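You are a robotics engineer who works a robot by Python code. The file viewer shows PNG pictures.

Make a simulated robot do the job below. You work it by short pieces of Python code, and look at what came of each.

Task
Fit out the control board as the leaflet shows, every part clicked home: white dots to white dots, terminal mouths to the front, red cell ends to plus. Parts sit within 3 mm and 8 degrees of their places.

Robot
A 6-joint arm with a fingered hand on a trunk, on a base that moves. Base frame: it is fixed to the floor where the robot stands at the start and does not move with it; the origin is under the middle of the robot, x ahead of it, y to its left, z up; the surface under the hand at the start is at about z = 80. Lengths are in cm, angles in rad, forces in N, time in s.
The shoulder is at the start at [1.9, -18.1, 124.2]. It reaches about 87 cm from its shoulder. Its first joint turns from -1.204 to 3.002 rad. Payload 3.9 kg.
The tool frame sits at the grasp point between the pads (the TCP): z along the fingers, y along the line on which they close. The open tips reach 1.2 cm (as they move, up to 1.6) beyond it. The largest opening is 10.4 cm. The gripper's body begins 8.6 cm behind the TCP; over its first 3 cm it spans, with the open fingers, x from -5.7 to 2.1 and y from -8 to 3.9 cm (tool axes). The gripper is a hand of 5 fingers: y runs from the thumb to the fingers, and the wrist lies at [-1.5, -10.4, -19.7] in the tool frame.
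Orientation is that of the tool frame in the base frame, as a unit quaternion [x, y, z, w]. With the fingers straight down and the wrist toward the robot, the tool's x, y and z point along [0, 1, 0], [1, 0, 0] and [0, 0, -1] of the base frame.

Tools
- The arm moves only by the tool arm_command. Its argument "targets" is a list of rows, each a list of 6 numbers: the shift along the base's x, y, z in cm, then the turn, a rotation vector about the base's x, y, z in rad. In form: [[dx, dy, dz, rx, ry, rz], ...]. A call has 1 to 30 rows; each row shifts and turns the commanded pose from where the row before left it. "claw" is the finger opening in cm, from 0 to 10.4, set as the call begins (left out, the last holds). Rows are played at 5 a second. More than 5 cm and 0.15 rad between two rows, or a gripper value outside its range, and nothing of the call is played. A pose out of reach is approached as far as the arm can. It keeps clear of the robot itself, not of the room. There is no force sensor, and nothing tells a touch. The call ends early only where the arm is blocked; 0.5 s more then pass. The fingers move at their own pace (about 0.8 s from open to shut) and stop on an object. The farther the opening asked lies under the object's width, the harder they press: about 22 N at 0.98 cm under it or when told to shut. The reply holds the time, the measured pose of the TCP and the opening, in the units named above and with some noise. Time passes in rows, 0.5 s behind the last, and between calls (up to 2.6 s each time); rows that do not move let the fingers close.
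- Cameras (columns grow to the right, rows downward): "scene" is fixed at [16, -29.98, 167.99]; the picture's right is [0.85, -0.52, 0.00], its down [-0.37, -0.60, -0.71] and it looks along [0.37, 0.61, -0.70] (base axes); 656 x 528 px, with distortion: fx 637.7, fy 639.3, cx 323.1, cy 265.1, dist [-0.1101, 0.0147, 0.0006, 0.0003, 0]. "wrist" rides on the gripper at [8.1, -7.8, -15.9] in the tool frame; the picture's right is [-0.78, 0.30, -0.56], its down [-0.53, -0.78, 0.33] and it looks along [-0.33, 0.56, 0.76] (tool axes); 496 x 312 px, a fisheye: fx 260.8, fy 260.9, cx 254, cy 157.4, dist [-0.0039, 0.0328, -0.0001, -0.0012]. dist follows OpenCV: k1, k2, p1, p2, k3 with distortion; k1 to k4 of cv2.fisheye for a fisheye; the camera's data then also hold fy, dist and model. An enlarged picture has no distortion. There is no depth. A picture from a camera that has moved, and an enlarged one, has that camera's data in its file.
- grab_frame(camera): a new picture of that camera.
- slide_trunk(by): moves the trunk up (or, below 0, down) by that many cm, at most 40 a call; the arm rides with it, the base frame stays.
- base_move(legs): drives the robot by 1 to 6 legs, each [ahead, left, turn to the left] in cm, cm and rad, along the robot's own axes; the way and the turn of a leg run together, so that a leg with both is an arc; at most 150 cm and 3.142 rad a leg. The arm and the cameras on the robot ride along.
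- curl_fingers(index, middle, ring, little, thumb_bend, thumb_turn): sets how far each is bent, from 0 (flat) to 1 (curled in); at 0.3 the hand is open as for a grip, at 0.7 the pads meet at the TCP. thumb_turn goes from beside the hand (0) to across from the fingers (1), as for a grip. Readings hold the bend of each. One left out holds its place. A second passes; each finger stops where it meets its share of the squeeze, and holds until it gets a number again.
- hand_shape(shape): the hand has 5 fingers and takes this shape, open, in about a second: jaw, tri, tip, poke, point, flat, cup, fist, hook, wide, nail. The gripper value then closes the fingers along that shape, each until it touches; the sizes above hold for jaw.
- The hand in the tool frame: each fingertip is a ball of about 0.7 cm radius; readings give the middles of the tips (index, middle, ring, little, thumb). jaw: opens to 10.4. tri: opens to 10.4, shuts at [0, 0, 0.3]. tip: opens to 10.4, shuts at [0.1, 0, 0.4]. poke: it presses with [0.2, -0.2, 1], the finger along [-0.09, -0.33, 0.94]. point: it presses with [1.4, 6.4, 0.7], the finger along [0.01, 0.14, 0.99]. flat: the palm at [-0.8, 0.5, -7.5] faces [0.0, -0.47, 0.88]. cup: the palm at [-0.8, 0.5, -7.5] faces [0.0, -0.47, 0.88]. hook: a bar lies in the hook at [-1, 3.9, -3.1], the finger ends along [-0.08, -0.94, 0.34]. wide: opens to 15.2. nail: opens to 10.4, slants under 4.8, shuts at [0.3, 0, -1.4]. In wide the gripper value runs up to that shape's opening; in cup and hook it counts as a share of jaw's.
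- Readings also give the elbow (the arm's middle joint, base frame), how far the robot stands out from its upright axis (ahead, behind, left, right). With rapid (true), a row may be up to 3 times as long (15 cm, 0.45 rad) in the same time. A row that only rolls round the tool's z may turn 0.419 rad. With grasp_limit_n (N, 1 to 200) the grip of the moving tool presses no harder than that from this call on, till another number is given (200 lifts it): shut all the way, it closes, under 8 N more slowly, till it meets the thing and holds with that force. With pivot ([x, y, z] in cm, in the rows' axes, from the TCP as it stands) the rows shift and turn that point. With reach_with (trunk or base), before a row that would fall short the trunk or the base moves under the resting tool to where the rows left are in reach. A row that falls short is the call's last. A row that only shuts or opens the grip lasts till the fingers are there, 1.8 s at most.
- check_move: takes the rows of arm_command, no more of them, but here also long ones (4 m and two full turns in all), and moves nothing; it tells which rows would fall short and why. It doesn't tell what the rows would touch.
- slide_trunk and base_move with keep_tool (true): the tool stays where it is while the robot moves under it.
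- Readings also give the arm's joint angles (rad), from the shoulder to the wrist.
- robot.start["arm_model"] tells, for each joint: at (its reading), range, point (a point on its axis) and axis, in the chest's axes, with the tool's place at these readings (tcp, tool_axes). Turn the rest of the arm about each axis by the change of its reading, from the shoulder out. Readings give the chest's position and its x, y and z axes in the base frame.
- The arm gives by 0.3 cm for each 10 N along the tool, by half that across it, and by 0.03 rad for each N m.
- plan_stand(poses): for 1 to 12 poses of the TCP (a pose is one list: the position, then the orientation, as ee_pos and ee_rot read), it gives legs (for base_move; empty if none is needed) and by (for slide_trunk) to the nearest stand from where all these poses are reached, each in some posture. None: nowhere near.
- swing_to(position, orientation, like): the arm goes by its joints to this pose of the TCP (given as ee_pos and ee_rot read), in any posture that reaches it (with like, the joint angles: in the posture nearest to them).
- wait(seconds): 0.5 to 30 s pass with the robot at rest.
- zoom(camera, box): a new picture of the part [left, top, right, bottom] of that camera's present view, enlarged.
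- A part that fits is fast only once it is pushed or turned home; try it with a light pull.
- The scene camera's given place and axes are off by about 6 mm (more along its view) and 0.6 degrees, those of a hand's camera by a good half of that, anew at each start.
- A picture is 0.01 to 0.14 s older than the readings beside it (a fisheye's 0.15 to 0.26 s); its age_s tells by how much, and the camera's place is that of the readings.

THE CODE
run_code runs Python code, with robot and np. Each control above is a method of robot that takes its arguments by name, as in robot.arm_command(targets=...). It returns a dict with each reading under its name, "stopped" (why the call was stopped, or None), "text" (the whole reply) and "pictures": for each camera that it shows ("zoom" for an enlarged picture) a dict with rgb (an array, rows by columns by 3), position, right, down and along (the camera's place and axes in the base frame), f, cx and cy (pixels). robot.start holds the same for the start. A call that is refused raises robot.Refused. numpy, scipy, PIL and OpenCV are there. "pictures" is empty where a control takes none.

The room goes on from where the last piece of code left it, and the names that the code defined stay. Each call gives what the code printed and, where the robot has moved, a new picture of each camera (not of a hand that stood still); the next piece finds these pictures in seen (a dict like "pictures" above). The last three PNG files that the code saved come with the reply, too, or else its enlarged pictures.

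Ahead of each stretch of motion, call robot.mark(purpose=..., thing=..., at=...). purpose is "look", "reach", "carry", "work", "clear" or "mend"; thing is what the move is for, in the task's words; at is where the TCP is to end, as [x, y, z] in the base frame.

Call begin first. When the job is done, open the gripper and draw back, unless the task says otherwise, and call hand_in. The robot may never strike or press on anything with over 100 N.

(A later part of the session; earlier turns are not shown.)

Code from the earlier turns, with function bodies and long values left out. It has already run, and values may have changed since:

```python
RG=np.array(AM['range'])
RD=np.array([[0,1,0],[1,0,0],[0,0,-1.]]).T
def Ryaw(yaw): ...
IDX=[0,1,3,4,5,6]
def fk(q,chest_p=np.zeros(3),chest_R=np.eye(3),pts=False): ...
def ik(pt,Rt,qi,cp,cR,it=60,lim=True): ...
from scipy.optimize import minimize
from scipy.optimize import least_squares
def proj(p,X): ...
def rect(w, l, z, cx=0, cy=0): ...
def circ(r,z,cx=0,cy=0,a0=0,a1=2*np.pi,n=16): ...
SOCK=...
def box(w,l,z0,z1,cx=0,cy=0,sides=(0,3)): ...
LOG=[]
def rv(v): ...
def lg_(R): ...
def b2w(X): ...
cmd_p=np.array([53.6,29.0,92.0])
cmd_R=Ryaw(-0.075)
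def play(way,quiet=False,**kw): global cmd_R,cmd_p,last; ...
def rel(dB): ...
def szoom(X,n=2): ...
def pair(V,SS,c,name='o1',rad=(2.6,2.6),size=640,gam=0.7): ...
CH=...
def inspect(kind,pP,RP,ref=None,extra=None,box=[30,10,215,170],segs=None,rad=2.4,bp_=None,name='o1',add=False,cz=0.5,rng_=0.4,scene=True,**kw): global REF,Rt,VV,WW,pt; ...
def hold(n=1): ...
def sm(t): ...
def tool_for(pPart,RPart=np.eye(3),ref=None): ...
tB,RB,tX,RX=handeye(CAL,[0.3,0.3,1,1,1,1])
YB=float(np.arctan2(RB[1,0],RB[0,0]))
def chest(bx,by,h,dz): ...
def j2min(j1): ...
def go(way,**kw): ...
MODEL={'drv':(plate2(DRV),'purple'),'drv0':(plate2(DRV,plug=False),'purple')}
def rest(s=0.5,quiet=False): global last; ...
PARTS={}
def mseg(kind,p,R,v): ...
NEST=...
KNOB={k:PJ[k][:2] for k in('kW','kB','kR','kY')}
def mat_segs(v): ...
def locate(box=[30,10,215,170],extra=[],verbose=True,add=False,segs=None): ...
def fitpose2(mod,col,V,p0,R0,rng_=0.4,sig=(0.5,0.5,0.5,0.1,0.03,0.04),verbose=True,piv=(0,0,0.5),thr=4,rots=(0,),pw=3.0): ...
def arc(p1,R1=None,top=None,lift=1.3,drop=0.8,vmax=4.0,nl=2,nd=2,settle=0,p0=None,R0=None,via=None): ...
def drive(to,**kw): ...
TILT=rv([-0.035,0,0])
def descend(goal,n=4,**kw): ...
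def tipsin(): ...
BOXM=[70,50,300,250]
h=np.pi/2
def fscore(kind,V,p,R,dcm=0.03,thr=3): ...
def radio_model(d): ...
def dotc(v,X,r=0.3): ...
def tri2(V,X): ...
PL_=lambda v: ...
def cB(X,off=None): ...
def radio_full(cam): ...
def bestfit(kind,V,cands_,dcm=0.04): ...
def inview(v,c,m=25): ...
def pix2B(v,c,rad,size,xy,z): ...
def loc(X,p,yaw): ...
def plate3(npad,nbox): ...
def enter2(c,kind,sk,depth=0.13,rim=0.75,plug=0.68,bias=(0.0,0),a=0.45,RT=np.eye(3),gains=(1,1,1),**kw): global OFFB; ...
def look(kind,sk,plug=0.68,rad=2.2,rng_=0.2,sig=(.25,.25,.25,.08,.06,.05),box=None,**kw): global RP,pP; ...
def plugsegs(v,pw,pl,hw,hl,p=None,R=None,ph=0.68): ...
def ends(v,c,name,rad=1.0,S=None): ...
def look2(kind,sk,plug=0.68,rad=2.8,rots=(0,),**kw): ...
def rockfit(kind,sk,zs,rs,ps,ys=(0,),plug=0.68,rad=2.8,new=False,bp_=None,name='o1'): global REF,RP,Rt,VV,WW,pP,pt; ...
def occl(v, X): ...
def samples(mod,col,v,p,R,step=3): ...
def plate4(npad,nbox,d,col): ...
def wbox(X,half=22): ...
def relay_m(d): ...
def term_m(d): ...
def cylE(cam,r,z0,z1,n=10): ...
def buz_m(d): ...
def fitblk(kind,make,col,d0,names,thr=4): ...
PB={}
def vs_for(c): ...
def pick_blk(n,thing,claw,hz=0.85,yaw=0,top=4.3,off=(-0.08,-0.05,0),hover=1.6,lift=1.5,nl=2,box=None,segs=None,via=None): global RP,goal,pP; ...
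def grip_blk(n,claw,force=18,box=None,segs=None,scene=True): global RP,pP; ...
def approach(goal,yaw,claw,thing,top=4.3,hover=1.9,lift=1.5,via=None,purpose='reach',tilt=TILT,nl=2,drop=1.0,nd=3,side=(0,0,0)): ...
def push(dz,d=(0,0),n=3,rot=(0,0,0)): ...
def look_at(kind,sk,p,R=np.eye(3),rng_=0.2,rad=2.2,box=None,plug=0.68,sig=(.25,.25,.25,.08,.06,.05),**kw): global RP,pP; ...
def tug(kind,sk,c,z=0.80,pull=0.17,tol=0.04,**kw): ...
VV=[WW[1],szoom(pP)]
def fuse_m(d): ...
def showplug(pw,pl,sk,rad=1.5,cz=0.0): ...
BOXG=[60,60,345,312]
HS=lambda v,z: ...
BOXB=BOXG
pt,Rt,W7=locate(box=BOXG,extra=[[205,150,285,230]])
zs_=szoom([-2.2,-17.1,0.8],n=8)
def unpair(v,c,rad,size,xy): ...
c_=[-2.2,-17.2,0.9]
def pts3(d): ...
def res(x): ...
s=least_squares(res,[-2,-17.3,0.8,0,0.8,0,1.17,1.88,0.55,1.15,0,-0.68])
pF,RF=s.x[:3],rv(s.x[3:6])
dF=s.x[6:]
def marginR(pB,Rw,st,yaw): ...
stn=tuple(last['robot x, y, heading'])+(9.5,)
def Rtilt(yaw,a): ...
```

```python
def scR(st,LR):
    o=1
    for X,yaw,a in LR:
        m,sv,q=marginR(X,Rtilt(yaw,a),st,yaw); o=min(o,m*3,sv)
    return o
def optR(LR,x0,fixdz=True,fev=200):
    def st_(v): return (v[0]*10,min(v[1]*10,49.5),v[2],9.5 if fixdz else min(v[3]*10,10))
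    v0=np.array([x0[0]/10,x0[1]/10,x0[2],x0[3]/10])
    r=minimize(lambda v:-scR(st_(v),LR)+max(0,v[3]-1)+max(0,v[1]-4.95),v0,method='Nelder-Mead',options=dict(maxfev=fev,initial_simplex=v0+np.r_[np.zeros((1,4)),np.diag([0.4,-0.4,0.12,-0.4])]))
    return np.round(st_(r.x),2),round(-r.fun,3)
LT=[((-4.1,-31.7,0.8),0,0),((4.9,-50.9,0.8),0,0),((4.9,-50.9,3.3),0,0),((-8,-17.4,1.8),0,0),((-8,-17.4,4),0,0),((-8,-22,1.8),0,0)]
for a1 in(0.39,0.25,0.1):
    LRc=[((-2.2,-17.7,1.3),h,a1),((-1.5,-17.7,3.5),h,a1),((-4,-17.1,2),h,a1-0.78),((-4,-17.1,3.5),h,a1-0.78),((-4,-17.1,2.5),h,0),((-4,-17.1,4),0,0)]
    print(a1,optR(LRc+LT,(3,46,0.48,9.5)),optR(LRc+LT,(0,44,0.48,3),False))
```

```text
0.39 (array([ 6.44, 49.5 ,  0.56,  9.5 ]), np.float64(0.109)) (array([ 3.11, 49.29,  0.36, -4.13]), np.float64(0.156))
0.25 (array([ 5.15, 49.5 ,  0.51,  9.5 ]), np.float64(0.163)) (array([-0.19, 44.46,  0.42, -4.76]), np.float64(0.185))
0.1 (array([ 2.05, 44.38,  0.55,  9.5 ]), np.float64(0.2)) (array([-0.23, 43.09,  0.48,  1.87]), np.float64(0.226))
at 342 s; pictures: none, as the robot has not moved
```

```python
SP=np.array([0.5,-31.7])
zm=szoom([0.5,-31.7,-1],n=3)
pair([zm],[[np.array(rect(2.6,4.0,-1.05,*SP)),np.array(rect(1.05,2.35,-1.05,*SP)+circ(0.8,-1.05,SP[0],SP[1]+3.05)+circ(0.8,-1.05,SP[0],SP[1]-3.05)+circ(0.8,-1.05,SP[0]+2.35,SP[1])+circ(0.8,-1.05,SP[0]-2.35,SP[1]))]],[0.5,-31.7,-1],rad=(7,),size=800)
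LRc=[((-2.2,-17.7,1.3),h,0.12),((-1.9,-17.7,3.8),h,0.12),((SP[0],SP[1],0.1),h,-0.6),((SP[0],SP[1],3),h,-0.6),((SP[0],SP[1],0.2),0,0),((-4,-17.1,2),0,0),((-4,-17.1,4),0,0)]
s2=optR(LRc+LT,(2,44.4,0.52,9.5)); print(s2)
for st in(s2[0],(2.3,45,0.5,9.5)): print([round(float(min(m*3,sv)),2) for m,sv,q in(marginR(X,Rtilt(y,a),st,y) for X,y,a in LRc+LT)])
```

```text
(array([ 2.38, 44.86,  0.55,  9.5 ]), np.float64(0.195))
[0.2, 0.23, 0.24, 0.24, 0.41, 0.43, 0.44, 0.43, 0.2, 0.19, 0.2, 0.22, 0.43]
[0.17, 0.2, 0.27, 0.27, 0.42, 0.43, 0.44, 0.43, 0.21, 0.22, 0.11, 0.12, 0.36]
at 342 s; pictures: o1.png
```

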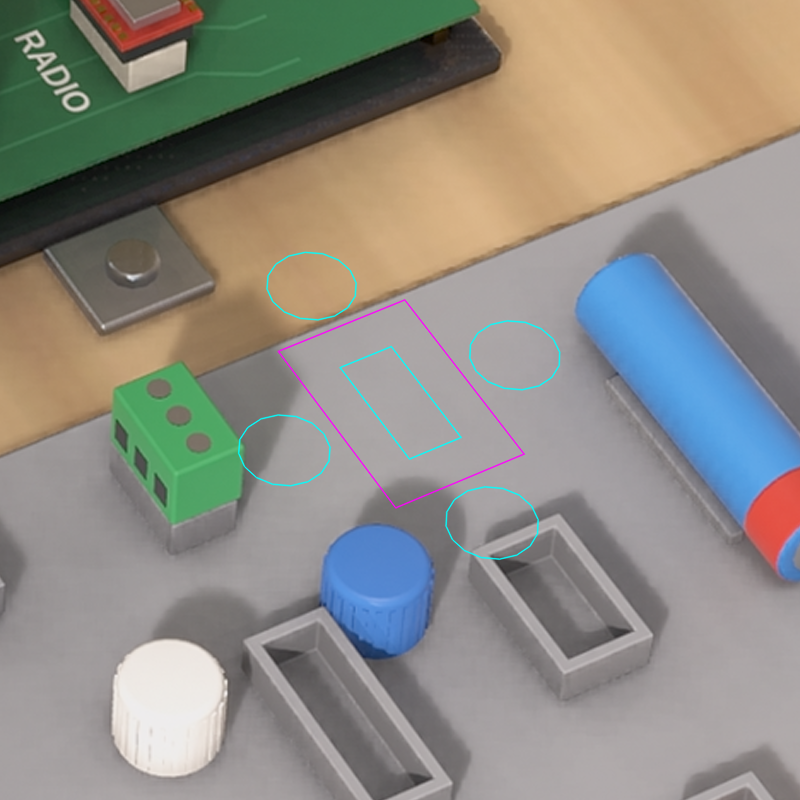

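```python
import time
print('TILT',lg_(TILT),'RD',RD,'RB',RB,'tB',tB,'YB',YB)
print({k:globals()[k] for k in ['BOXM','BOXR','BOXF','BOXG','BOXL','BOXD','BOXP','BOXB']})
print(MODEL['disp'],MODEL['term'])
print(SOCK)
print(PB)
print(KNOB)
print(pF,lg_(RF))
```

```text
TILT [-0.035  0.     0.   ] RD [[ 0.  1.  0.]
 [ 1.  0.  0.]
 [ 0.  0. -1.]] RB [[ 0.997  0.077  0.   ]
 [-0.077  0.997 -0.   ]
 [-0.     0.     1.   ]] tB [64.806 59.776 81.699] YB -0.07680213432808398
{'BOXM': [70, 50, 300, 250], 'BOXR': [150, 100, 420, 312], 'BOXF': [100, 100, 400, 312], 'BOXG': [60, 60, 345, 312], 'BOXL': [205, 155, 295, 250], 'BOXD': [200, 155, 295, 255], 'BOXP': [215, 165, 285, 240], 'BOXB': [60, 60, 345, 312]}
(<function plate4.<locals>.f at 0x7fdc4ad1aac0>, 'teal') (<function term_m.<locals>.f at 0x7fdc4ad7e660>, 'green')
{'drv1': (0, 0, 0.9, 1.4), 'drv2': (0, -3.8, 0.9, 1.4), 'drv3': (0, -7.6, 0.9, 1.4), 'drv4': (0, -11.4, 0.9, 1.4), 'rel1': (-4, 0, 1.0, 1.2), 'rel2': (-4, -3.8, 1.0, 1.2), 'fus1': (-4, -7.6, 0.36, 1.44), 'fus2': (-4, -11.4, 0.36, 1.44), 'proc': (0, -17.1, 1.0, 3.6), 'radio': (0, -22.8, 0.6, 1.6), 'disp': (-4, -17.1, 1.2, 2.4), 'buz': (-4, -22.8, 0.5, 0.9), 'ter1': (-8, -17.4, 0.7, 1.6), 'ter2': (-8, -22.0, 0.7, 1.6)}
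{'rA': ('relay', array([ -8.615, -39.907,  -0.265]), array([[ 1.   ,  0.   ,  0.001],
       [-0.   ,  1.   ,  0.   ],
       [-0.001, -0.   ,  1.   ]])), 'rB': ('relay', array([  0.385, -42.578,  -0.262]), array([[ 1., -0., -0.],
       [ 0.,  1., -0.],
       [ 0.,  0.,  1.]])), 'fA': ('fuse', array([ -8.56 , -44.042,  -0.265]), array([[ 1.   ,  0.004, -0.   ],
       [-0.004,  1.   ,  0.   ],
       [ 0.   , -0.   ,  1.   ]])), 'fB': ('fuse', array([ -4.117, -52.222,  -0.26 ]), array([[ 1.   , -0.002,  0.   ],
       [ 0.002,  1.   ,  0.   ],
       [-0.   , -0.   ,  1.   ]])), 'tA': ('term', array([ -4.102, -31.719,  -0.304]), array([[ 1.   , -0.001,  0.002],
       [ 0.001,  1.   , -0.   ],
       [-0.002,  0.   ,  1.   ]])), 'tB': ('term', array([  4.887, -50.936,  -0.272]), array([[ 1.   , -0.001,  0.001],
       [ 0.001,  1.   ,  0.001],
       [-0.001, -0.001,  1.   ]])), 'buz': ('buz', array([ -8.631, -52.479,  -0.26 ]), array([[ 1.   , -0.   ,  0.001],
       [ 0.   ,  1.   ,  0.   ],
       [-0.001, -0.   ,  1.   ]]))}
{'kW': array([ -6.654, -36.069]), 'kB': array([ -2.326, -35.544]), 'kR': array([ 10.285, -34.82 ]), 'kY': array([  8.876, -51.374])}
[ -2.214 -17.709   0.854] [-0.012  0.779  0.002]
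at 342 s; pictures: none, as the robot has not moved
```

```python
v=szoom([-3,-17.7,1.2],n=3)
pair([v],[[mseg('disp',pF,RF,v)]],[-3,-17.7,1.2],rad=(6,),size=900)
```

```text
at 342 s; pictures: o1.png
```

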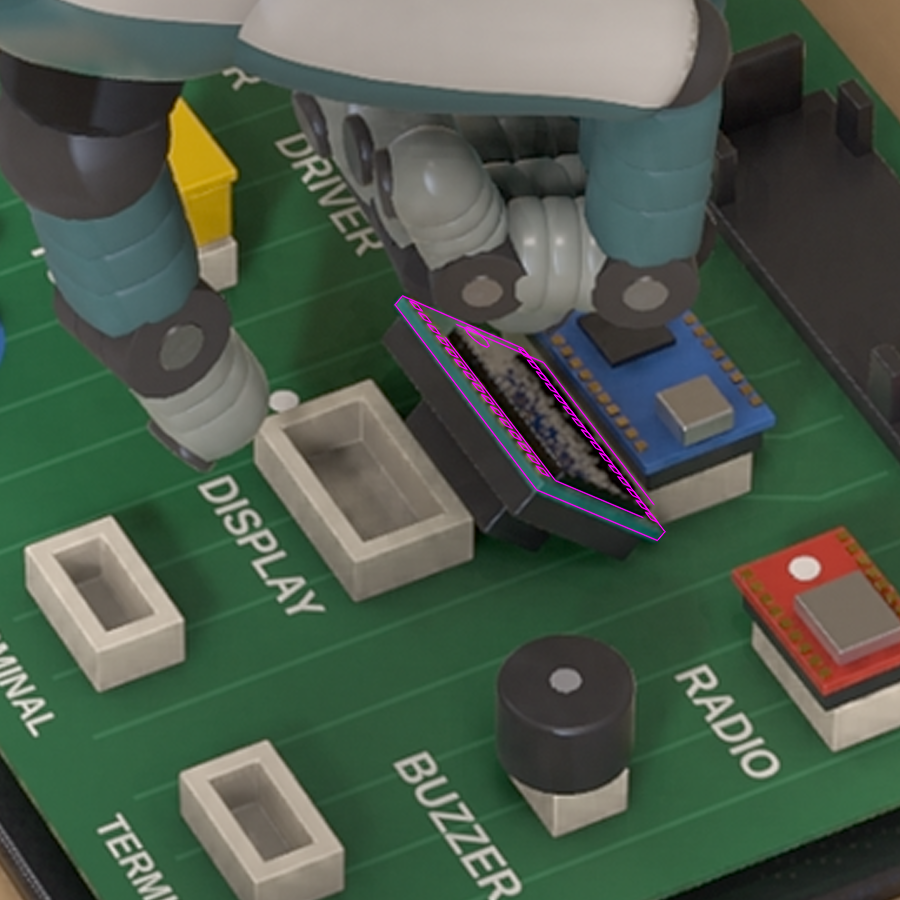

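```python
st=(2.38,44.86,0.55,9.5)
for X,yaw,a in [((-2.2,-17.7,1.35),h,0.12),((-2.2,-17.7,1.35),h,0.25),((-2.2,-17.7,4.5),h,0.12),((-4,-17.1,1.3),h,-0.6),((-4,-17.1,1.3),h,0),((-4,-17.1,4.3),h,0),((0.5,-31.7,0.1),h,-0.6),((0.5,-31.7,0.1),h,0),((0.5,-31.7,0.1),0,0),((-4,-17.1,1.8),0,0),((-8,-17.4,1.8),0,0),((-8,-22,1.8),0,0),((-4.1,-31.7,0.8),0,0),((4.9,-50.9,0.8),0,0)]:
    m,sv,q=marginR(X,Rtilt(yaw,a),st,yaw); print(X,round(yaw,2),a,'m',round(m,2),'sv',round(sv,3),q.round(2))
seenw={}
for L in LOG:
    if 'fingertips' in L: seenw[round(L['width'],1)]=(L['fingertips'],L.get('hand shape',None))
for k in sorted(seenw): print(k,seenw[k])
print(NEST, {k:(v[1],) for k,v in PARTS.items()})
print(last['text'])
```

```text
(-2.2, -17.7, 1.35) 1.57 0.12 m 0.53 sv 0.197 [ 0.55  0.42  0.    0.94  1.05 -1.47 -1.29]
(-2.2, -17.7, 1.35) 1.57 0.25 m 0.47 sv 0.048 [ 0.79  0.4   0.    0.5   1.01 -1.5  -1.42]
(-2.2, -17.7, 4.5) 1.57 0.12 m 0.47 sv 0.243 [ 0.51  0.45  0.    1.09  1.08 -1.53 -1.19]
(-4, -17.1, 1.3) 1.57 -0.6 m 0.36 sv 0.37 [-0.    0.34  0.    1.67  0.66 -0.91 -1.31]
(-4, -17.1, 1.3) 1.57 0 m 0.59 sv 0.303 [ 0.36  0.42  0.    1.25  1.02 -1.4  -1.2 ]
(-4, -17.1, 4.3) 1.57 0 m 0.56 sv 0.329 [ 0.35  0.45  0.    1.36  1.04 -1.45 -1.12]
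(0.5, -31.7, 0.1) 1.57 -0.6 m 0.7 sv 0.242 [-0.11  0.74  0.    1.5   1.24 -0.71 -1.55]
(0.5, -31.7, 0.1) 1.57 0 m 0.6 sv 0.148 [ 0.46  0.66  0.    0.84  1.26 -1.41 -1.57]
(0.5, -31.7, 0.1) 0 0 m 0.5 sv 0.41 [-0.04  0.49  0.    1.5   0.14 -0.89  0.64]
(-4, -17.1, 1.8) 0 0 m 0.17 sv 0.429 [ 0.1   0.1   0.    1.55 -0.24 -1.07  0.61]
(-8, -17.4, 1.8) 0 0 m 0.07 sv 0.424 [-0.    0.05  0.    1.67 -0.29 -1.1   0.61]
(-8, -22, 1.8) 0 0 m 0.15 sv 0.427 [-0.09  0.17  0.    1.75 -0.18 -1.09  0.64]
(-4.1, -31.7, 0.8) 0 0 m 0.41 sv 0.426 [-0.19  0.5   0.    1.68  0.08 -0.94  0.74]
(4.9, -50.9, 0.8) 0 0 m 0.82 sv 0.195 [-0.17  0.9   0.    1.22  0.74 -0.56  0.4 ]
0.0 ([[0.31, -0.06, 0.32], [-0.89, -0.41, -4.71], [-2.51, -0.68, -5.57], [-3.63, -0.81, -6.05], [-0.69, -0.2, 0.26]], None)
0.1 ([[0.12, 0.77, 0.35], [-0.87, -0.35, -4.73], [-2.47, -0.67, -5.59], [-3.56, -0.75, -6.15], [-0.1, -0.99, 0.36]], None)
0.2 ([[0.17, 0.76, 0.34], [-0.88, -0.37, -4.74], [-2.59, -0.66, -5.6], [-3.59, -0.88, -6.19], [0.03, -0.93, 0.32]], None)
0.3 ([[0.21, 0.82, 0.43], [-0.84, -0.39, -4.85], [-2.42, -0.74, -5.61], [-3.61, -0.82, -6.18], [-0.04, -0.84, 0.36]], None)
0.4 ([[0.17, 0.85, 0.41], [-0.87, -0.24, -5.74], [-2.54, -0.53, -6.48], [-3.68, -0.61, -7.04], [0.04, -1.13, 0.31]], None)
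0.5 ([[0.17, 1.02, 0.39], [-0.78, -0.2, -5.71], [-2.44, -0.59, -6.53], [-3.7, -0.63, -7.02], [0.03, -0.81, 0.26]], None)
0.6 ([[0.1, 0.89, 0.33], [-0.78, -0.2, -5.71], [-2.44, -0.59, -6.53], [-3.7, -0.63, -7.02], [-0.02, -0.94, 0.18]], None)
0.7 ([[0.1, 0.89, 0.33], [-0.78, -0.2, -5.71], [-2.44, -0.59, -6.53], [-3.7, -0.63, -7.02], [0.02, -1.01, 0.25]], None)
0.8 ([[0.08, 0.72, 0.39], [-0.88, -0.37, -5.24], [-2.56, -0.66, -5.94], [-3.65, -0.85, -6.5], [0.01, -0.97, 0.13]], None)
0.9 ([[0.08, 1.2, 0.45], [-0.81, -0.25, -5.95], [-2.47, -0.39, -6.59], [-3.64, -0.61, -7.09], [0.16, -1.3, 0.31]], None)
1.0 ([[0.08, 1.13, 0.37], [-0.93, -0.34, -5.83], [-2.53, -0.51, -6.61], [-3.7, -0.53, -7.07], [-0.04, -1.3, 0.3]], None)
1.1 ([[0.09, 1.41, 0.43], [-0.79, -0.35, -5.54], [-2.52, -0.56, -6.36], [-3.51, -0.64, -6.77], [0.19, -1.48, 0.22]], None)
1.2 ([[0.05, 1.22, 0.44], [-0.81, -0.37, -5.96], [-2.49, -0.37, -6.55], [-3.69, -0.65, -7.02], [0.08, -1.52, 0.31]], None)
1.3 ([[0.05, 1.22, 0.44], [-0.78, -0.23, -5.85], [-2.49, -0.37, -6.55], [-3.69, -0.65, -7.02], [0.01, -1.44, 0.28]], None)
1.4 ([[0.05, 1.22, 0.44], [-0.78, -0.23, -5.85], [-2.42, -0.55, -6.46], [-3.69, -0.65, -7.02], [0.06, -1.66, 0.15]], None)
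1.5 ([[0.03, 1.5, 0.47], [-0.91, -0.44, -4.71], [-2.53, -0.7, -5.33], [-3.57, -0.89, -6.13], [-0.02, -1.68, 0.35]], None)
1.6 ([[-0.06, 1.48, 0.34], [-0.75, -0.41, -4.7], [-2.5, -0.65, -5.49], [-3.63, -0.87, -6.1], [-0.04, -1.63, 0.36]], None)
1.8 ([[0.02, 1.6, 0.51], [-0.79, -0.39, -5.53], [-2.46, -0.5, -6.14], [-3.63, -0.7, -6.83], [0.06, -1.9, 0.31]], None)
1.9 ([[0.09, 1.63, 0.36], [-0.79, -0.39, -5.53], [-2.46, -0.5, -6.14], [-3.63, -0.7, -6.83], [0.02, -1.91, 0.34]], None)
2.0 ([[-0.08, 1.83, 0.35], [-0.91, -0.44, -4.71], [-2.46, -0.61, -5.57], [-3.66, -0.77, -6.18], [0.06, -1.77, 0.23]], None)
2.1 ([[0.01, 1.6, 0.32], [-0.82, -0.26, -5.53], [-2.57, -0.57, -6.21], [-3.63, -0.58, -6.79], [0.11, -1.63, 0.31]], None)
2.2 ([[0.02, 1.81, 0.42], [-0.93, -0.39, -4.69], [-2.44, -0.7, -5.62], [-3.61, -0.78, -6.16], [-0.01, -1.86, 0.3]], None)
2.3 ([[-0.03, 1.82, 0.44], [-0.82, -0.39, -4.81], [-2.5, -0.7, -5.55], [-3.7, -0.77, -6.15], [0.1, -1.97, 0.32]], None)
2.4 ([[0.07, 1.86, 0.44], [-0.8, -0.39, -4.68], [-2.5, -0.59, -5.68], [-3.63, -0.83, -6.13], [0.03, -2.11, 0.28]], None)
2.5 ([[-0.05, 2.08, 0.42], [-0.86, -0.43, -4.8], [-2.45, -0.72, -5.58], [-3.65, -0.82, -6.15], [0.0, -2.21, 0.22]], None)
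2.6 ([[-0.01, 2.02, 0.39], [-0.86, -0.41, -4.66], [-2.52, -0.7, -5.51], [-3.61, -0.85, -6.27], [0.04, -1.99, 0.38]], None)
2.7 ([[-0.03, 1.94, 0.46], [-0.86, -0.37, -4.7], [-2.51, -0.7, -5.46], [-3.73, -0.77, -6.25], [0.02, -2.06, 0.33]], None)
2.8 ([[0.1, 2.06, 0.41], [-0.95, -0.29, -4.84], [-2.59, -0.66, -5.6], [-3.59, -0.88, -6.19], [-0.02, -2.11, 0.33]], None)
2.9 ([[0.06, 2.25, 0.4], [-0.83, -0.39, -4.8], [-2.5, -0.62, -5.68], [-3.75, -0.76, -6.24], [-0.06, -2.39, 0.28]], None)
3.0 ([[0.08, 2.3, 0.38], [-0.78, -0.4, -4.88], [-2.55, -0.58, -5.96], [-3.62, -0.72, -6.49], [-0.06, -2.39, 0.28]], None)
3.1 ([[0.11, 2.29, 0.42], [-0.84, -0.39, -4.85], [-2.42, -0.74, -5.61], [-3.61, -0.82, -6.18], [0.01, -2.46, 0.39]], None)
10.3 ([[-0.05, 5.83, 0.22], [-1.0, -0.2, -4.21], [-2.51, -0.71, -5.04], [-3.73, -0.83, -5.68], [0.01, -5.9, 0.27]], None)
10.4 ([[-0.01, 5.76, 0.2], [-0.85, -0.37, -4.74], [-2.52, -0.76, -5.57], [-3.63, -0.81, -6.14], [0.0, -6.0, 0.19]], None)
{'dA': (-8.612, -31.583, 1.47, 1.97), 'dB': (-4.12, -47.7, 1.47, 1.97), 'dC': (-8.62, -48.3, 1.47, 1.97), 'dD': (0.375, -52.085, 1.47, 1.97), 'radio': (0.38, -47.28, 1.17, 2.17), 'tA': (-4.1, -31.72, 1.27, 2.17), 'tB': (4.889, -50.93, 1.27, 2.17), 'rA': (-8.62, -39.915, 1.57, 1.77), 'rB': (0.38, -42.586, 1.57, 1.77), 'fA': (-8.619, -44.059, 0.93, 2.01), 'fB': (-4.118, -52.224, 0.93, 2.01), 'buz': (-8.61, -52.45, 1.07, 1.47), 'nD': (np.float64(0.4015754966072084), np.float64(-37.06991466378878), np.float64(1.764737519442623), np.float64(2.9690720710281315)), 'nP': (np.float64(-4.099873007298707), np.float64(-37.551100891199646), np.float64(1.5679930723852062), np.float64(4.1734312136738945))} {'dB': (array([ -4.127, -47.704,  -0.242]),), 'dC': (array([ -8.624, -48.304,  -0.227]),), 'dD': (array([  0.368, -52.082,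  -0.25 ]),), 'radio': (array([  0.376, -47.275,  -0.254]),), 'proc': (array([  4.89 , -44.073,  -0.336]),), 'disp': (array([ -4.307, -41.872,  -0.359]),)}
time_s: 341.9
ee_pos: [59.53, 42.85, 85.35]
ee_rot: [0.734, 0.679, 0.015, 0.009]
width: 2.93
shape: tip
bend: [0.57, 0.93, 0.96, 0.96, 0.58, 1.0]
fingertips: [[0.06, 2.25, 0.4], [-0.83, -0.39, -4.8], [-2.5, -0.62, -5.68], [-3.75, -0.76, -6.24], [-0.06, -2.39, 0.28]]
joint angles: [0.316, 0.035, 0.0, 1.326, -0.347, -1.066, 0.637]
elbow: [18.35, 33.5, 103.39]
trunk travel left (down, up): [-44.1, 1.6]
robot x, y, heading: [-3.28, 43.93, 0.478]
stands out: [59.2, 30.8, 28.4, 36.5]
chest position: [-5.3, 42.64, 133.72]
chest axes: [[0.8863, 0.4631, -0.002], [-0.4631, 0.8863, 0.0021], [0.0028, -0.001, 1.0]]
at 342 s; pictures: none, as the robot has not moved
```

```python
gD=np.array([-2.24,-17.71,1.0])     # wanted middle of the two fingertip balls
RG_=Rtilt(h,0.12); RGB=RB.T@RG_
goal=gD-RGB@np.array([0.0,-0.06,0.34]); print(goal)
robot.mark(purpose='mend',thing='display',at=b2w(goal).round(1).tolist())
drive((2.38,44.86,0.55),keep_tool=True)
hov=goal-RGB@np.array([0,0,2.4])
way=arc(cB(hov),RG_,top=tB[2]+4.4,lift=0,nl=0,drop=0.5,nd=2)
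go(way,claw=4.7,quiet=True); rest()
pP,RP=inspect('disp',pF,RF,box=BOXB,rng_=0.1,rad=3.5,sig=(.1,.1,.1,.03,.03,.03),thr=3,bp_=[190,150,310,270],cz=0.3); tipsin(); print('vision-cmd',pt-RB.T@(cmd_p-tB))
```

```text
[ -2.199 -17.662   1.339]
{'time_s': 343.6, 'stopped': None, 'ee_pos': [59.48, 42.81, 85.39], 'robot x, y, heading': [2.96, 45.1, 0.558], 'chest position': [0.54, 43.37, 133.75]}
t 347.5 ee [61.2  42.63 85.32] ee-cmd [-0.104  0.183 -0.136] [ 0.    -0.    -0.001] w 4.51 tips [0.0, 3.0, 0.39] [-0.04, -3.21, 0.34]
fit [-0.112  0.    -0.009  0.    -0.    -0.001] (207, 0.08, 0.99) | tool in B [ -2.169 -17.371   3.634] [0.121 0.066 1.566] by reading [ -2.281 -17.371   3.625]
part [ -2.179 -17.702   0.845] rot [-0.016  0.765 -0.008] | seen [0.61, 0.45] med 0.37
in tool [-0.323 -0.427  2.757] [ 0.468  0.545 -1.53 ]
tips in part [[-1.79, 3.3, 1.83], [-1.58, -2.9, 1.65]] w 4.51
vision-cmd [-0.006  0.174 -0.127]
at 347 s; pictures: scene, wrist, o1.png
```

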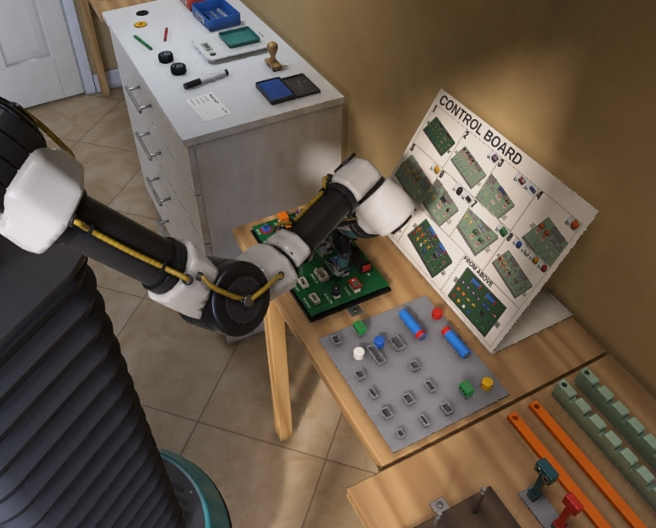

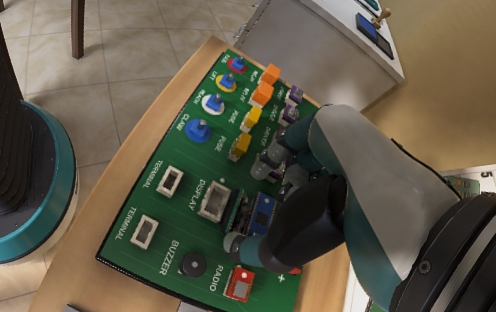

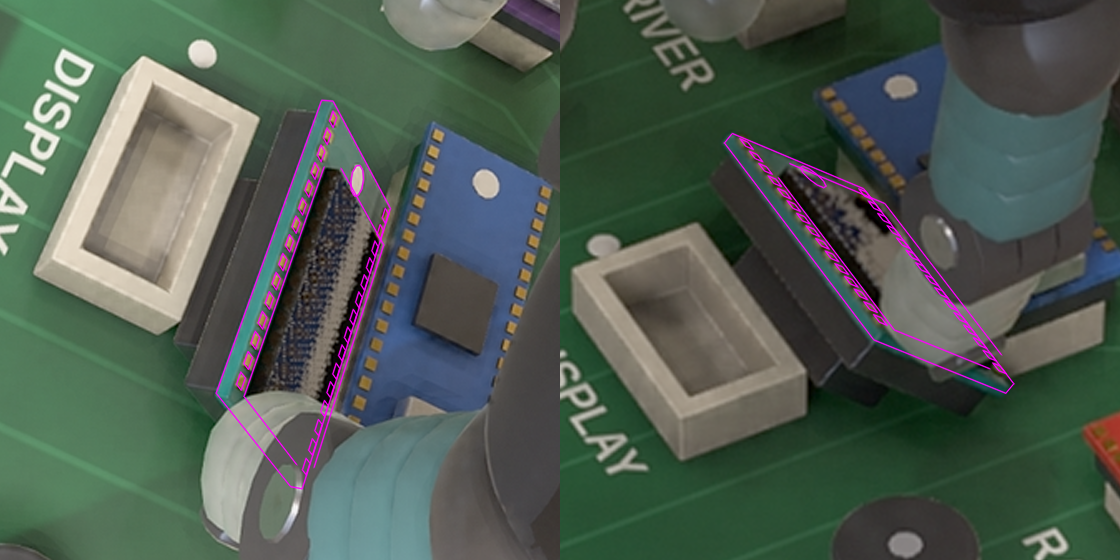

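```python
def ballmid(): return pt+Rt@((np.array(last['fingertips'][0])+np.array(last['fingertips'][4]))/2)
gD=np.array([-2.18,-17.71,0.98])
goal=gD-Rt@np.array([0.0,-0.09,0.36]); print(goal, ballmid())
descend(goal,n=4,claw=4.7,quiet=True); rest()
pP,RP=inspect('disp',pP,RP,box=BOXB,rng_=0.1,rad=3.2,sig=(.1,.1,.1,.03,.03,.03),thr=3,bp_=[190,150,310,270],cz=0.3); tipsin(); print('vision-cmd',pt-RB.T@(cmd_p-tB),'balls',ballmid())
```

```text
[ -2.137 -17.633   1.34 ] [ -2.193 -17.464   3.266]
t 349.1 ee [61.32 42.37 83.1 ] ee-cmd [ 0.005  0.185 -0.062] [ 0.    -0.    -0.001] w 4.51 tips [0.0, 3.0, 0.39] [-0.04, -3.21, 0.34]
fit [-0.046  0.061  0.09   0.    -0.    -0.001] (212, 0.09, 1.0) | tool in B [ -2.094 -17.682   1.315] [0.121 0.067 1.566] by reading [ -2.14  -17.622   1.405]
part [ -2.163 -17.698   0.852] rot [-0.016  0.75  -0.009] | seen [0.55, 0.48] med 0.43
in tool [ 0.013 -0.032  0.467] [ 0.456  0.534 -1.533]
tips in part [[-0.14, 3.02, 0.19], [0.08, -3.18, 0.01]] w 4.51
vision-cmd [ 0.036  0.124 -0.153] balls [ -2.118 -17.774   0.946]
at 349 s; pictures: scene, wrist, o1.png
```

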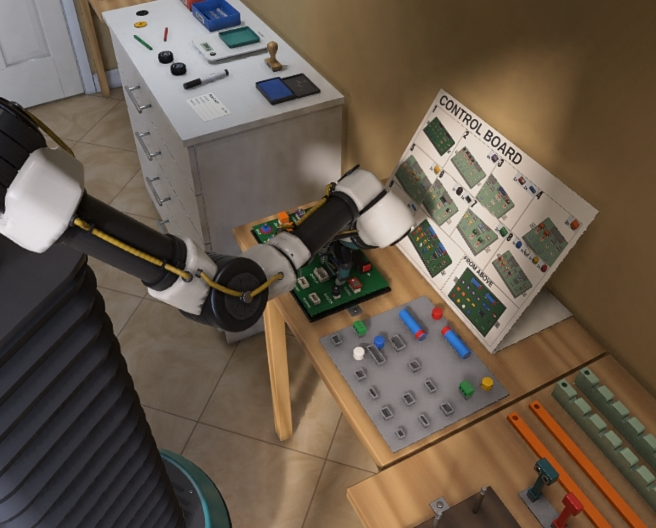

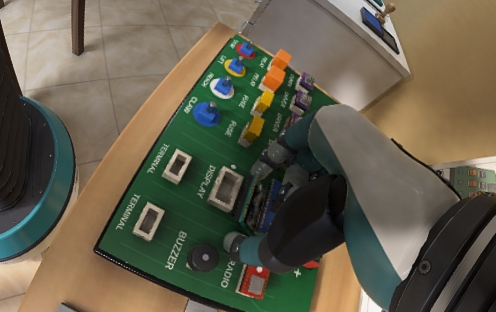

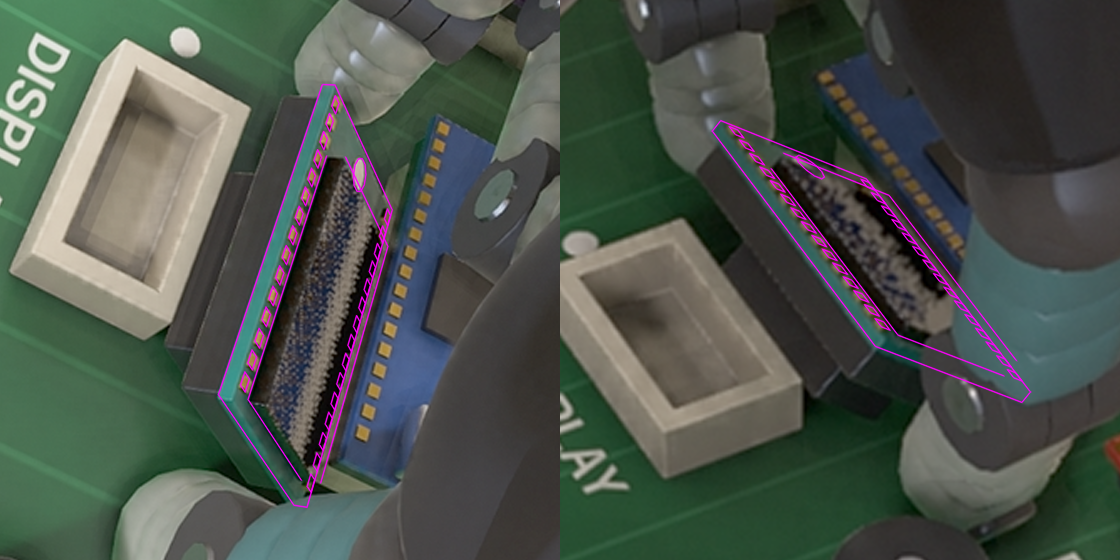

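```python
play(hold(1),claw=0,grasp_limit_n=4,quiet=True); rest()
pP,RP=inspect('disp',pP,RP,box=BOXB,rng_=0.2,rad=3.2,sig=(.15,.15,.15,.08,.1,.08),thr=3,bp_=[190,150,310,270],cz=0.3); tipsin(); print('vision-cmd',pt-RB.T@(cmd_p-tB),'balls',ballmid())
```

```text
t 350.8 ee [61.3  42.36 83.11] ee-cmd [-0.015  0.175 -0.052] [ 0.    -0.    -0.001] w 3.32 tips [-0.05, 2.33, 0.43] [-0.03, -2.61, 0.28]
fit [-0.036  0.063  0.087  0.    -0.    -0.001] (211, 0.08, 1.0) | tool in B [ -2.123 -17.696   1.328] [0.121 0.067 1.566] by reading [ -2.159 -17.633   1.415]
part [ -2.091 -17.718   0.848] rot [-0.028  0.698 -0.034] | seen [0.33, 0.27] med 0.26
in tool [-0.089 -0.039  0.472] [ 0.408  0.503 -1.568]
tips in part [[-0.2, 2.36, 0.12], [0.0, -2.58, 0.01]] w 3.32
vision-cmd [ 0.007  0.111 -0.14 ] balls [ -2.126 -17.823   0.966]
at 351 s; pictures: scene, wrist, o1.png
```

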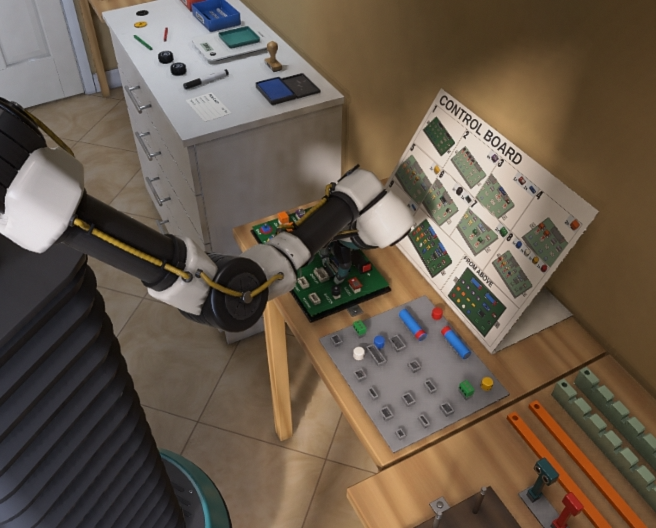

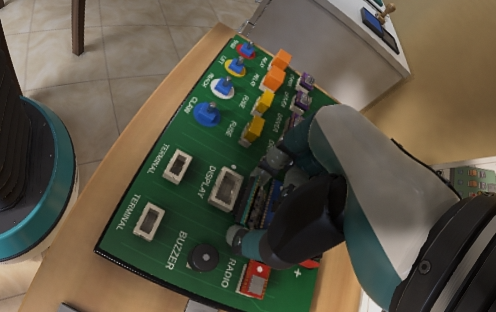

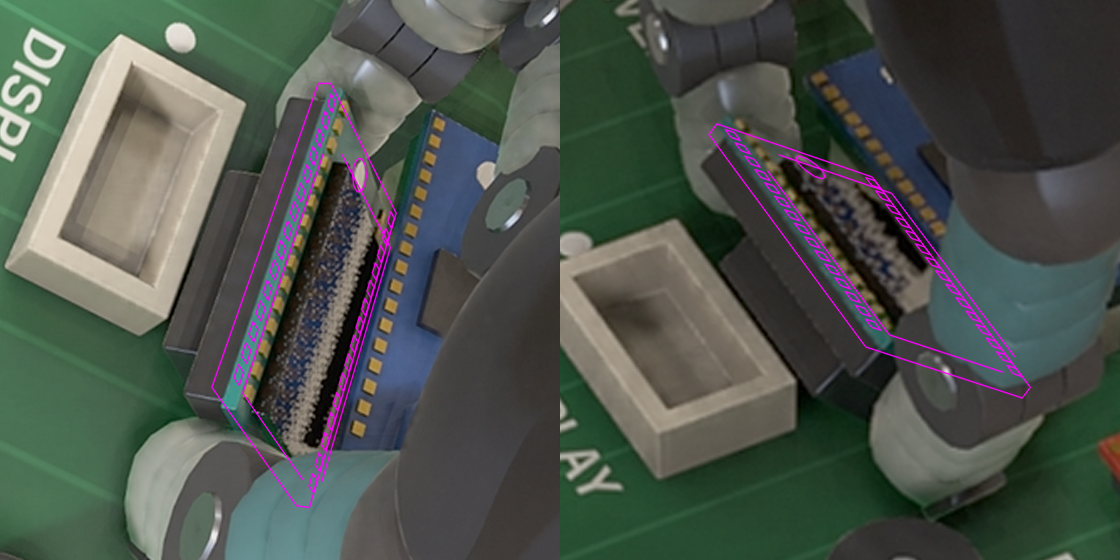

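```python
def fitroll(kind,V,pc,rolls,piv=(0,0,0.1),ds=(-0.15,0,0.15),show=3,R0=np.eye(3),sig=(.12,.12,.12,.06,.06,.06)):
    out=[]
    for r_ in rolls:
        R=rv(np.array([0,r_,0]))@R0
        for d in ds:
            p=np.array(pc,float)-R@np.array(piv)+[0,0,d]; Rr=R
            for it in range(2): p,Rr,SS=fitpose2(*MODEL[kind],V,p,Rr,rng_=0.1001 if it==0 else 0,sig=sig,thr=3,pw=1.0,verbose=False)
            out.append((fscore(kind,V,p,Rr),p,Rr,SS))
    out.sort(key=lambda o:-o[0])
    for s,p,R,_ in out[:show]: print(round(s,3),p,lg_(R))
    return out[0][1:]
t0=time.time()
pP,RP,SS=fitroll('disp',VV,[-2.1,-17.72,1.05],(0.85,0.95,1.05),ds=(0,0.15))
print(time.time()-t0); tipsin(); REF=(Rt.T@(pP-pt),Rt.T@RP)
pair(VV,[[s] for s in SS],pP+[0,0,0.3],rad=(3.2,3.2),size=700)
```

```text
0.609 [ -2.138 -17.691   0.504] [-0.009  0.92  -0.021]
0.605 [ -2.142 -17.698   0.516] [-0.01   0.92  -0.023]
0.601 [ -2.148 -17.697   0.524] [-0.008  0.921 -0.021]
5.8719542026519775
tips in part [[-0.41, 2.33, 0.3], [-0.3, -2.61, 0.28]] w 3.32
at 351 s; pictures: o1.png
```

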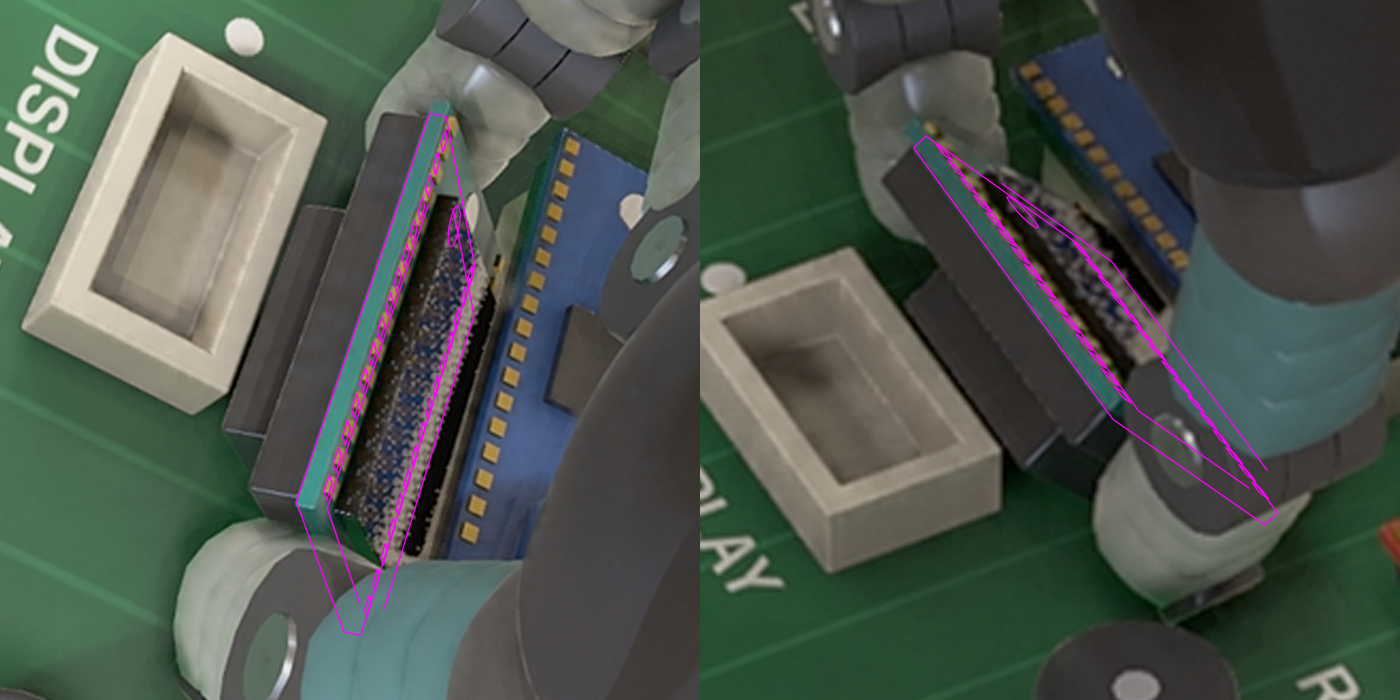

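```python
c0=pP+[0,0,0.3]
A=[((-1.3,2,.66),(447,105)),((-1.3,2,.51),(432,101)),((-1.3,-2,.66),(319,511)),((-1.3,-2,.51),(300,503)),((-1.14,1.89,0),(383,114)),((-1.14,-1.89,0),(252,490)),((-.525,1.15,-.7),(307,207)),((-.525,-1.15,-.7),(224,429)),((0,1.634,.69),(470,212))]
B=[((-1.3,2,.66),(215,122)),((-1.3,-2,.66),(422,405)),((-1.14,1.89,0),(184,172)),((-1.14,-1.89,0),(372,446)),((-.525,1.15,-.7),(206,302)),((-.525,-1.15,-.7),(327,469))]
def manfit(V,PT,c,rad,size,p0,R0):
    obs=[(v,np.array([a for a,_ in P]),np.array([unpair(v,c,rad,size,b) for _,b in P])) for v,P in zip(V,PT)]
    def res(x): return np.concatenate([(proj(v,X@(rv(x[3:])@R0).T+p0+x[:3])-q).ravel()*((p0-v['position'])@v['along'])/v['f'] for v,X,q in obs])
    s=least_squares(res,np.zeros(6)); print('res cm',s.fun.round(2)); return p0+s.x[:3],rv(s.x[3:])@R0
pP,RP=manfit(VV,[A,B],c0,3.2,700,pF,RF); print(pP,lg_(RP)); tipsin(); REF=(Rt.T@(pP-pt),Rt.T@RP)
def dispwire(p,R): return np.array(box(2.6,4.0,0.51,0.66)+box(2.28,3.78,0,0.51)+box(1.05,2.3,-0.7,0))@R.T+p
pair(VV,[[dispwire(pP,RP)]]*2,pP+[0,0,0.3],rad=(3.2,3.2),size=700)
W=dispwire(pP,RP).reshape(-1,3); print('lowest',W[W[:,2].argmin()],'max u',W[W[:,0].argmax()],'min u',W[W[:,0].argmin()])
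```

```text
res cm [ 0.03 -0.03  0.03 -0.02 -0.04 -0.02 -0.02  0.02  0.   -0.01 -0.02 -0.01 -0.02 -0.01 -0.01 -0.01 -0.   -0.    0.01 -0.06  0.02 -0.05 -0.    0.07  0.07  0.02
  0.03  0.04  0.    0.  ]
[ -2.14  -17.737   0.846] [0.024 0.845 0.016]
tips in part [[-0.02, 2.39, 0.07], [-0.14, -2.55, 0.11]] w 3.32
lowest [ -1.374 -19.599  -0.058] max u [ -0.774 -19.715   0.257] min u [ -3.018 -16.589   0.806]
at 351 s; pictures: o1.png
```

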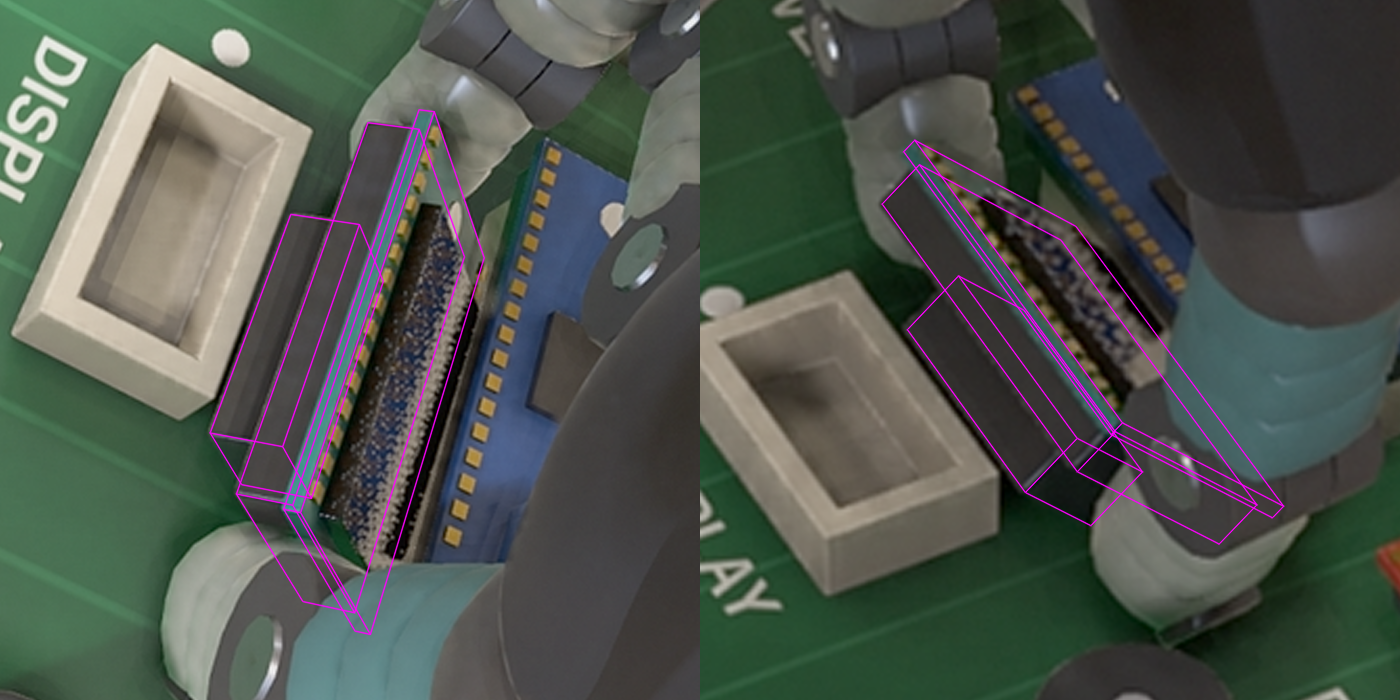

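```python
SP=np.array([0.5,-31.4,-0.35])
ptg,Rtg=tool_for(SP+[0,0,1.1],np.eye(3)); print(ptg,lg_(Rtg@RD.T))
offM=np.array([0.0,0.05,-0.05])
robot.mark(purpose='mend',thing='display',at=b2w(ptg-[0,0,1.1]).round(1).tolist())
w1=[(rel(d),cmd_R) for d in([-0.17,0,0.18],[-0.42,0,0.45],[-0.62,0,1.05],[-0.65,-0.1,2.0])]
way=w1+arc(b2w(ptg-offM),RB@Rtg,top=tB[2]+4.8,lift=0,nl=0,drop=1.2,nd=3,p0=w1[-1][0])
print(len(way))
go(way,quiet=True); rest()
pt,Rt,WW=locate(box=BOXM,extra=[[190,150,310,270]],segs=mat_segs)
pP,RP=pt+Rt@REF[0],Rt@REF[1]; print(pP,lg_(RP)); VV=[WW[1],szoom(pP,n=3)]; tipsin(); print('vision-cmd',pt-RB.T@(cmd_p-tB))
pair(VV,[[dispwire(pP,RP)]]*2,pP+[0,0,0.3],rad=(3.2,3.2),size=700)
```

```text
[  0.152 -31.346   1.082] [-0.559 -0.576  1.49 ]
15
t 355.3 ee [62.51 28.49 82.79] ee-cmd [-0.038  0.03  -0.032] [-0.002 -0.    -0.   ] w 3.25 tips [-0.05, 2.33, 0.43] [-0.03, -2.61, 0.28]
fit [-0.069 -0.026 -0.08   0.001 -0.001 -0.   ] (611, 0.42, 0.66) | tool in B [  0.18  -31.344   1.179] [-0.561 -0.574  1.492] by reading [  0.111 -31.369   1.099]
[  0.528 -31.399   0.848] [-0.003  0.     0.   ]
tips in part [[-0.02, 2.39, 0.07], [-0.14, -2.55, 0.11]] w 3.25
vision-cmd [0.028 0.052 0.048]
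at 355 s; pictures: scene, wrist, o1.png
```

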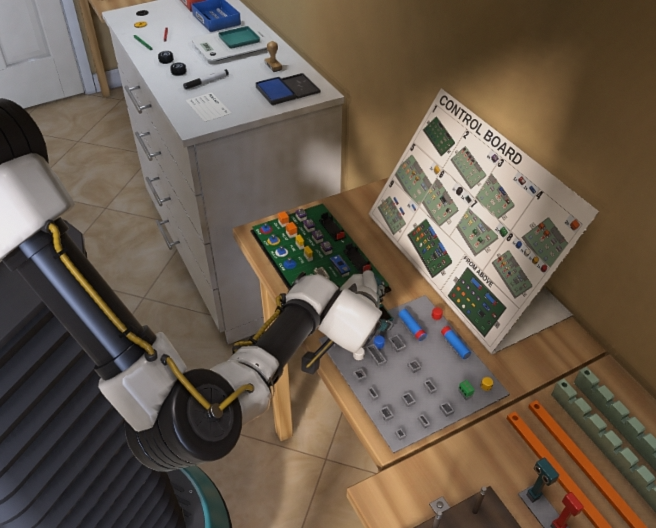

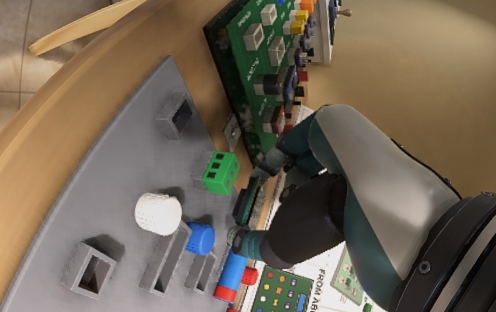

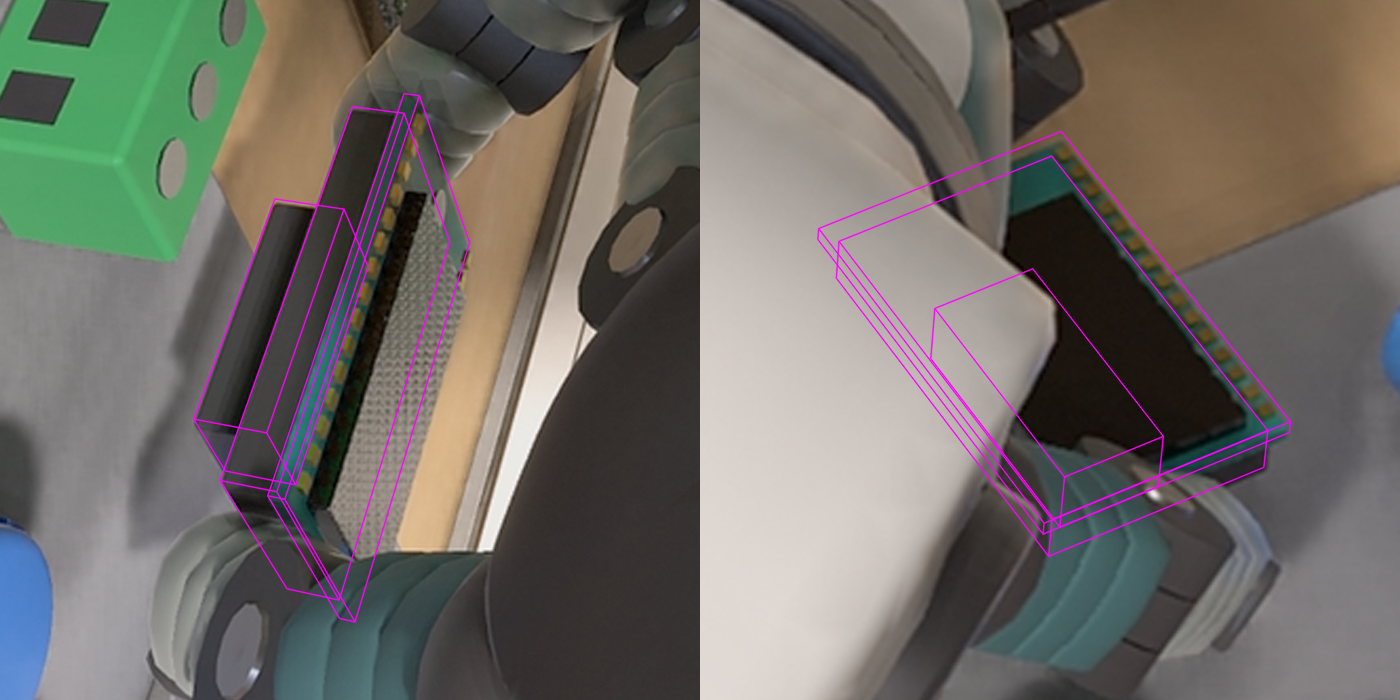

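```python
c0=pP+[0,0,0.3]
print(pix2B(VV[1],c0,3.2,700,(482,274),-1.05),pix2B(VV[1],c0,3.2,700,(698,192),-1.05))
print(pix2B(VV[0],c0,3.2,700,(213,175),-1.05),pix2B(VV[0],c0,3.2,700,(255,250),-1.05))
print(CH)
```

```text
[  3.235 -29.579  -1.05 ] [  5.596 -29.641  -1.05 ]
[  1.    -29.531  -1.05 ] [  2.596 -29.462  -1.05 ]
{'purple': (0.4, -1, 0.6), 'red': (1, -0.5, -0.5), 'blue': (-0.8, -0.2, 1), 'teal': (-1, 0.55, 0.45), 'orange': (1, -0.3, -0.7), 'yellow': (0.55, 0.45, -1), 'green': (-0.6, 1, -0.4), 'white': (0.33, 0.33, 0.33), 'black': (-0.33, -0.33, -0.33)}
at 355 s; pictures: none, as the robot has not moved
```

```python
go([(rel([0,0,-d]),cmd_R) for d in(0.5,0.92,1.12,1.19,1.19)],quiet=True)
play(hold(2),claw=4.5,quiet=True); rest()
pt,Rt,WW=locate(box=BOXM,extra=[[190,150,310,270]],segs=mat_segs)
pP=np.array([pP[0],pP[1],-0.35]); RP=np.eye(3); VV=[WW[1],szoom(pP,n=3)]; tipsin(); print('vision-cmd',pt-RB.T@(cmd_p-tB))
pair(VV,[[dispwire(pP,RP)]]*2,pP+[0,0,0.3],rad=(3.2,3.2),size=700)
```

```text
t 358.5 ee [62.61 28.43 81.6 ] ee-cmd [ 0.062 -0.031 -0.032] [-0.003 -0.     0.002] w 4.5 tips [0.0, 2.99, 0.38] [-0.05, -3.15, 0.35]
fit [ 0.    -0.09  -0.087  0.001  0.     0.   ] (500, 0.39, 0.72) | tool in B [  0.216 -31.332  -0.004] [-0.562 -0.575  1.493] by reading [  0.216 -31.422  -0.091]
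tips in part [[-0.06, 3.06, 0.09], [-0.04, -3.08, 0.09]] w 4.5
vision-cmd [0.064 0.065 0.054]
at 358 s; pictures: scene, wrist, o1.png
```

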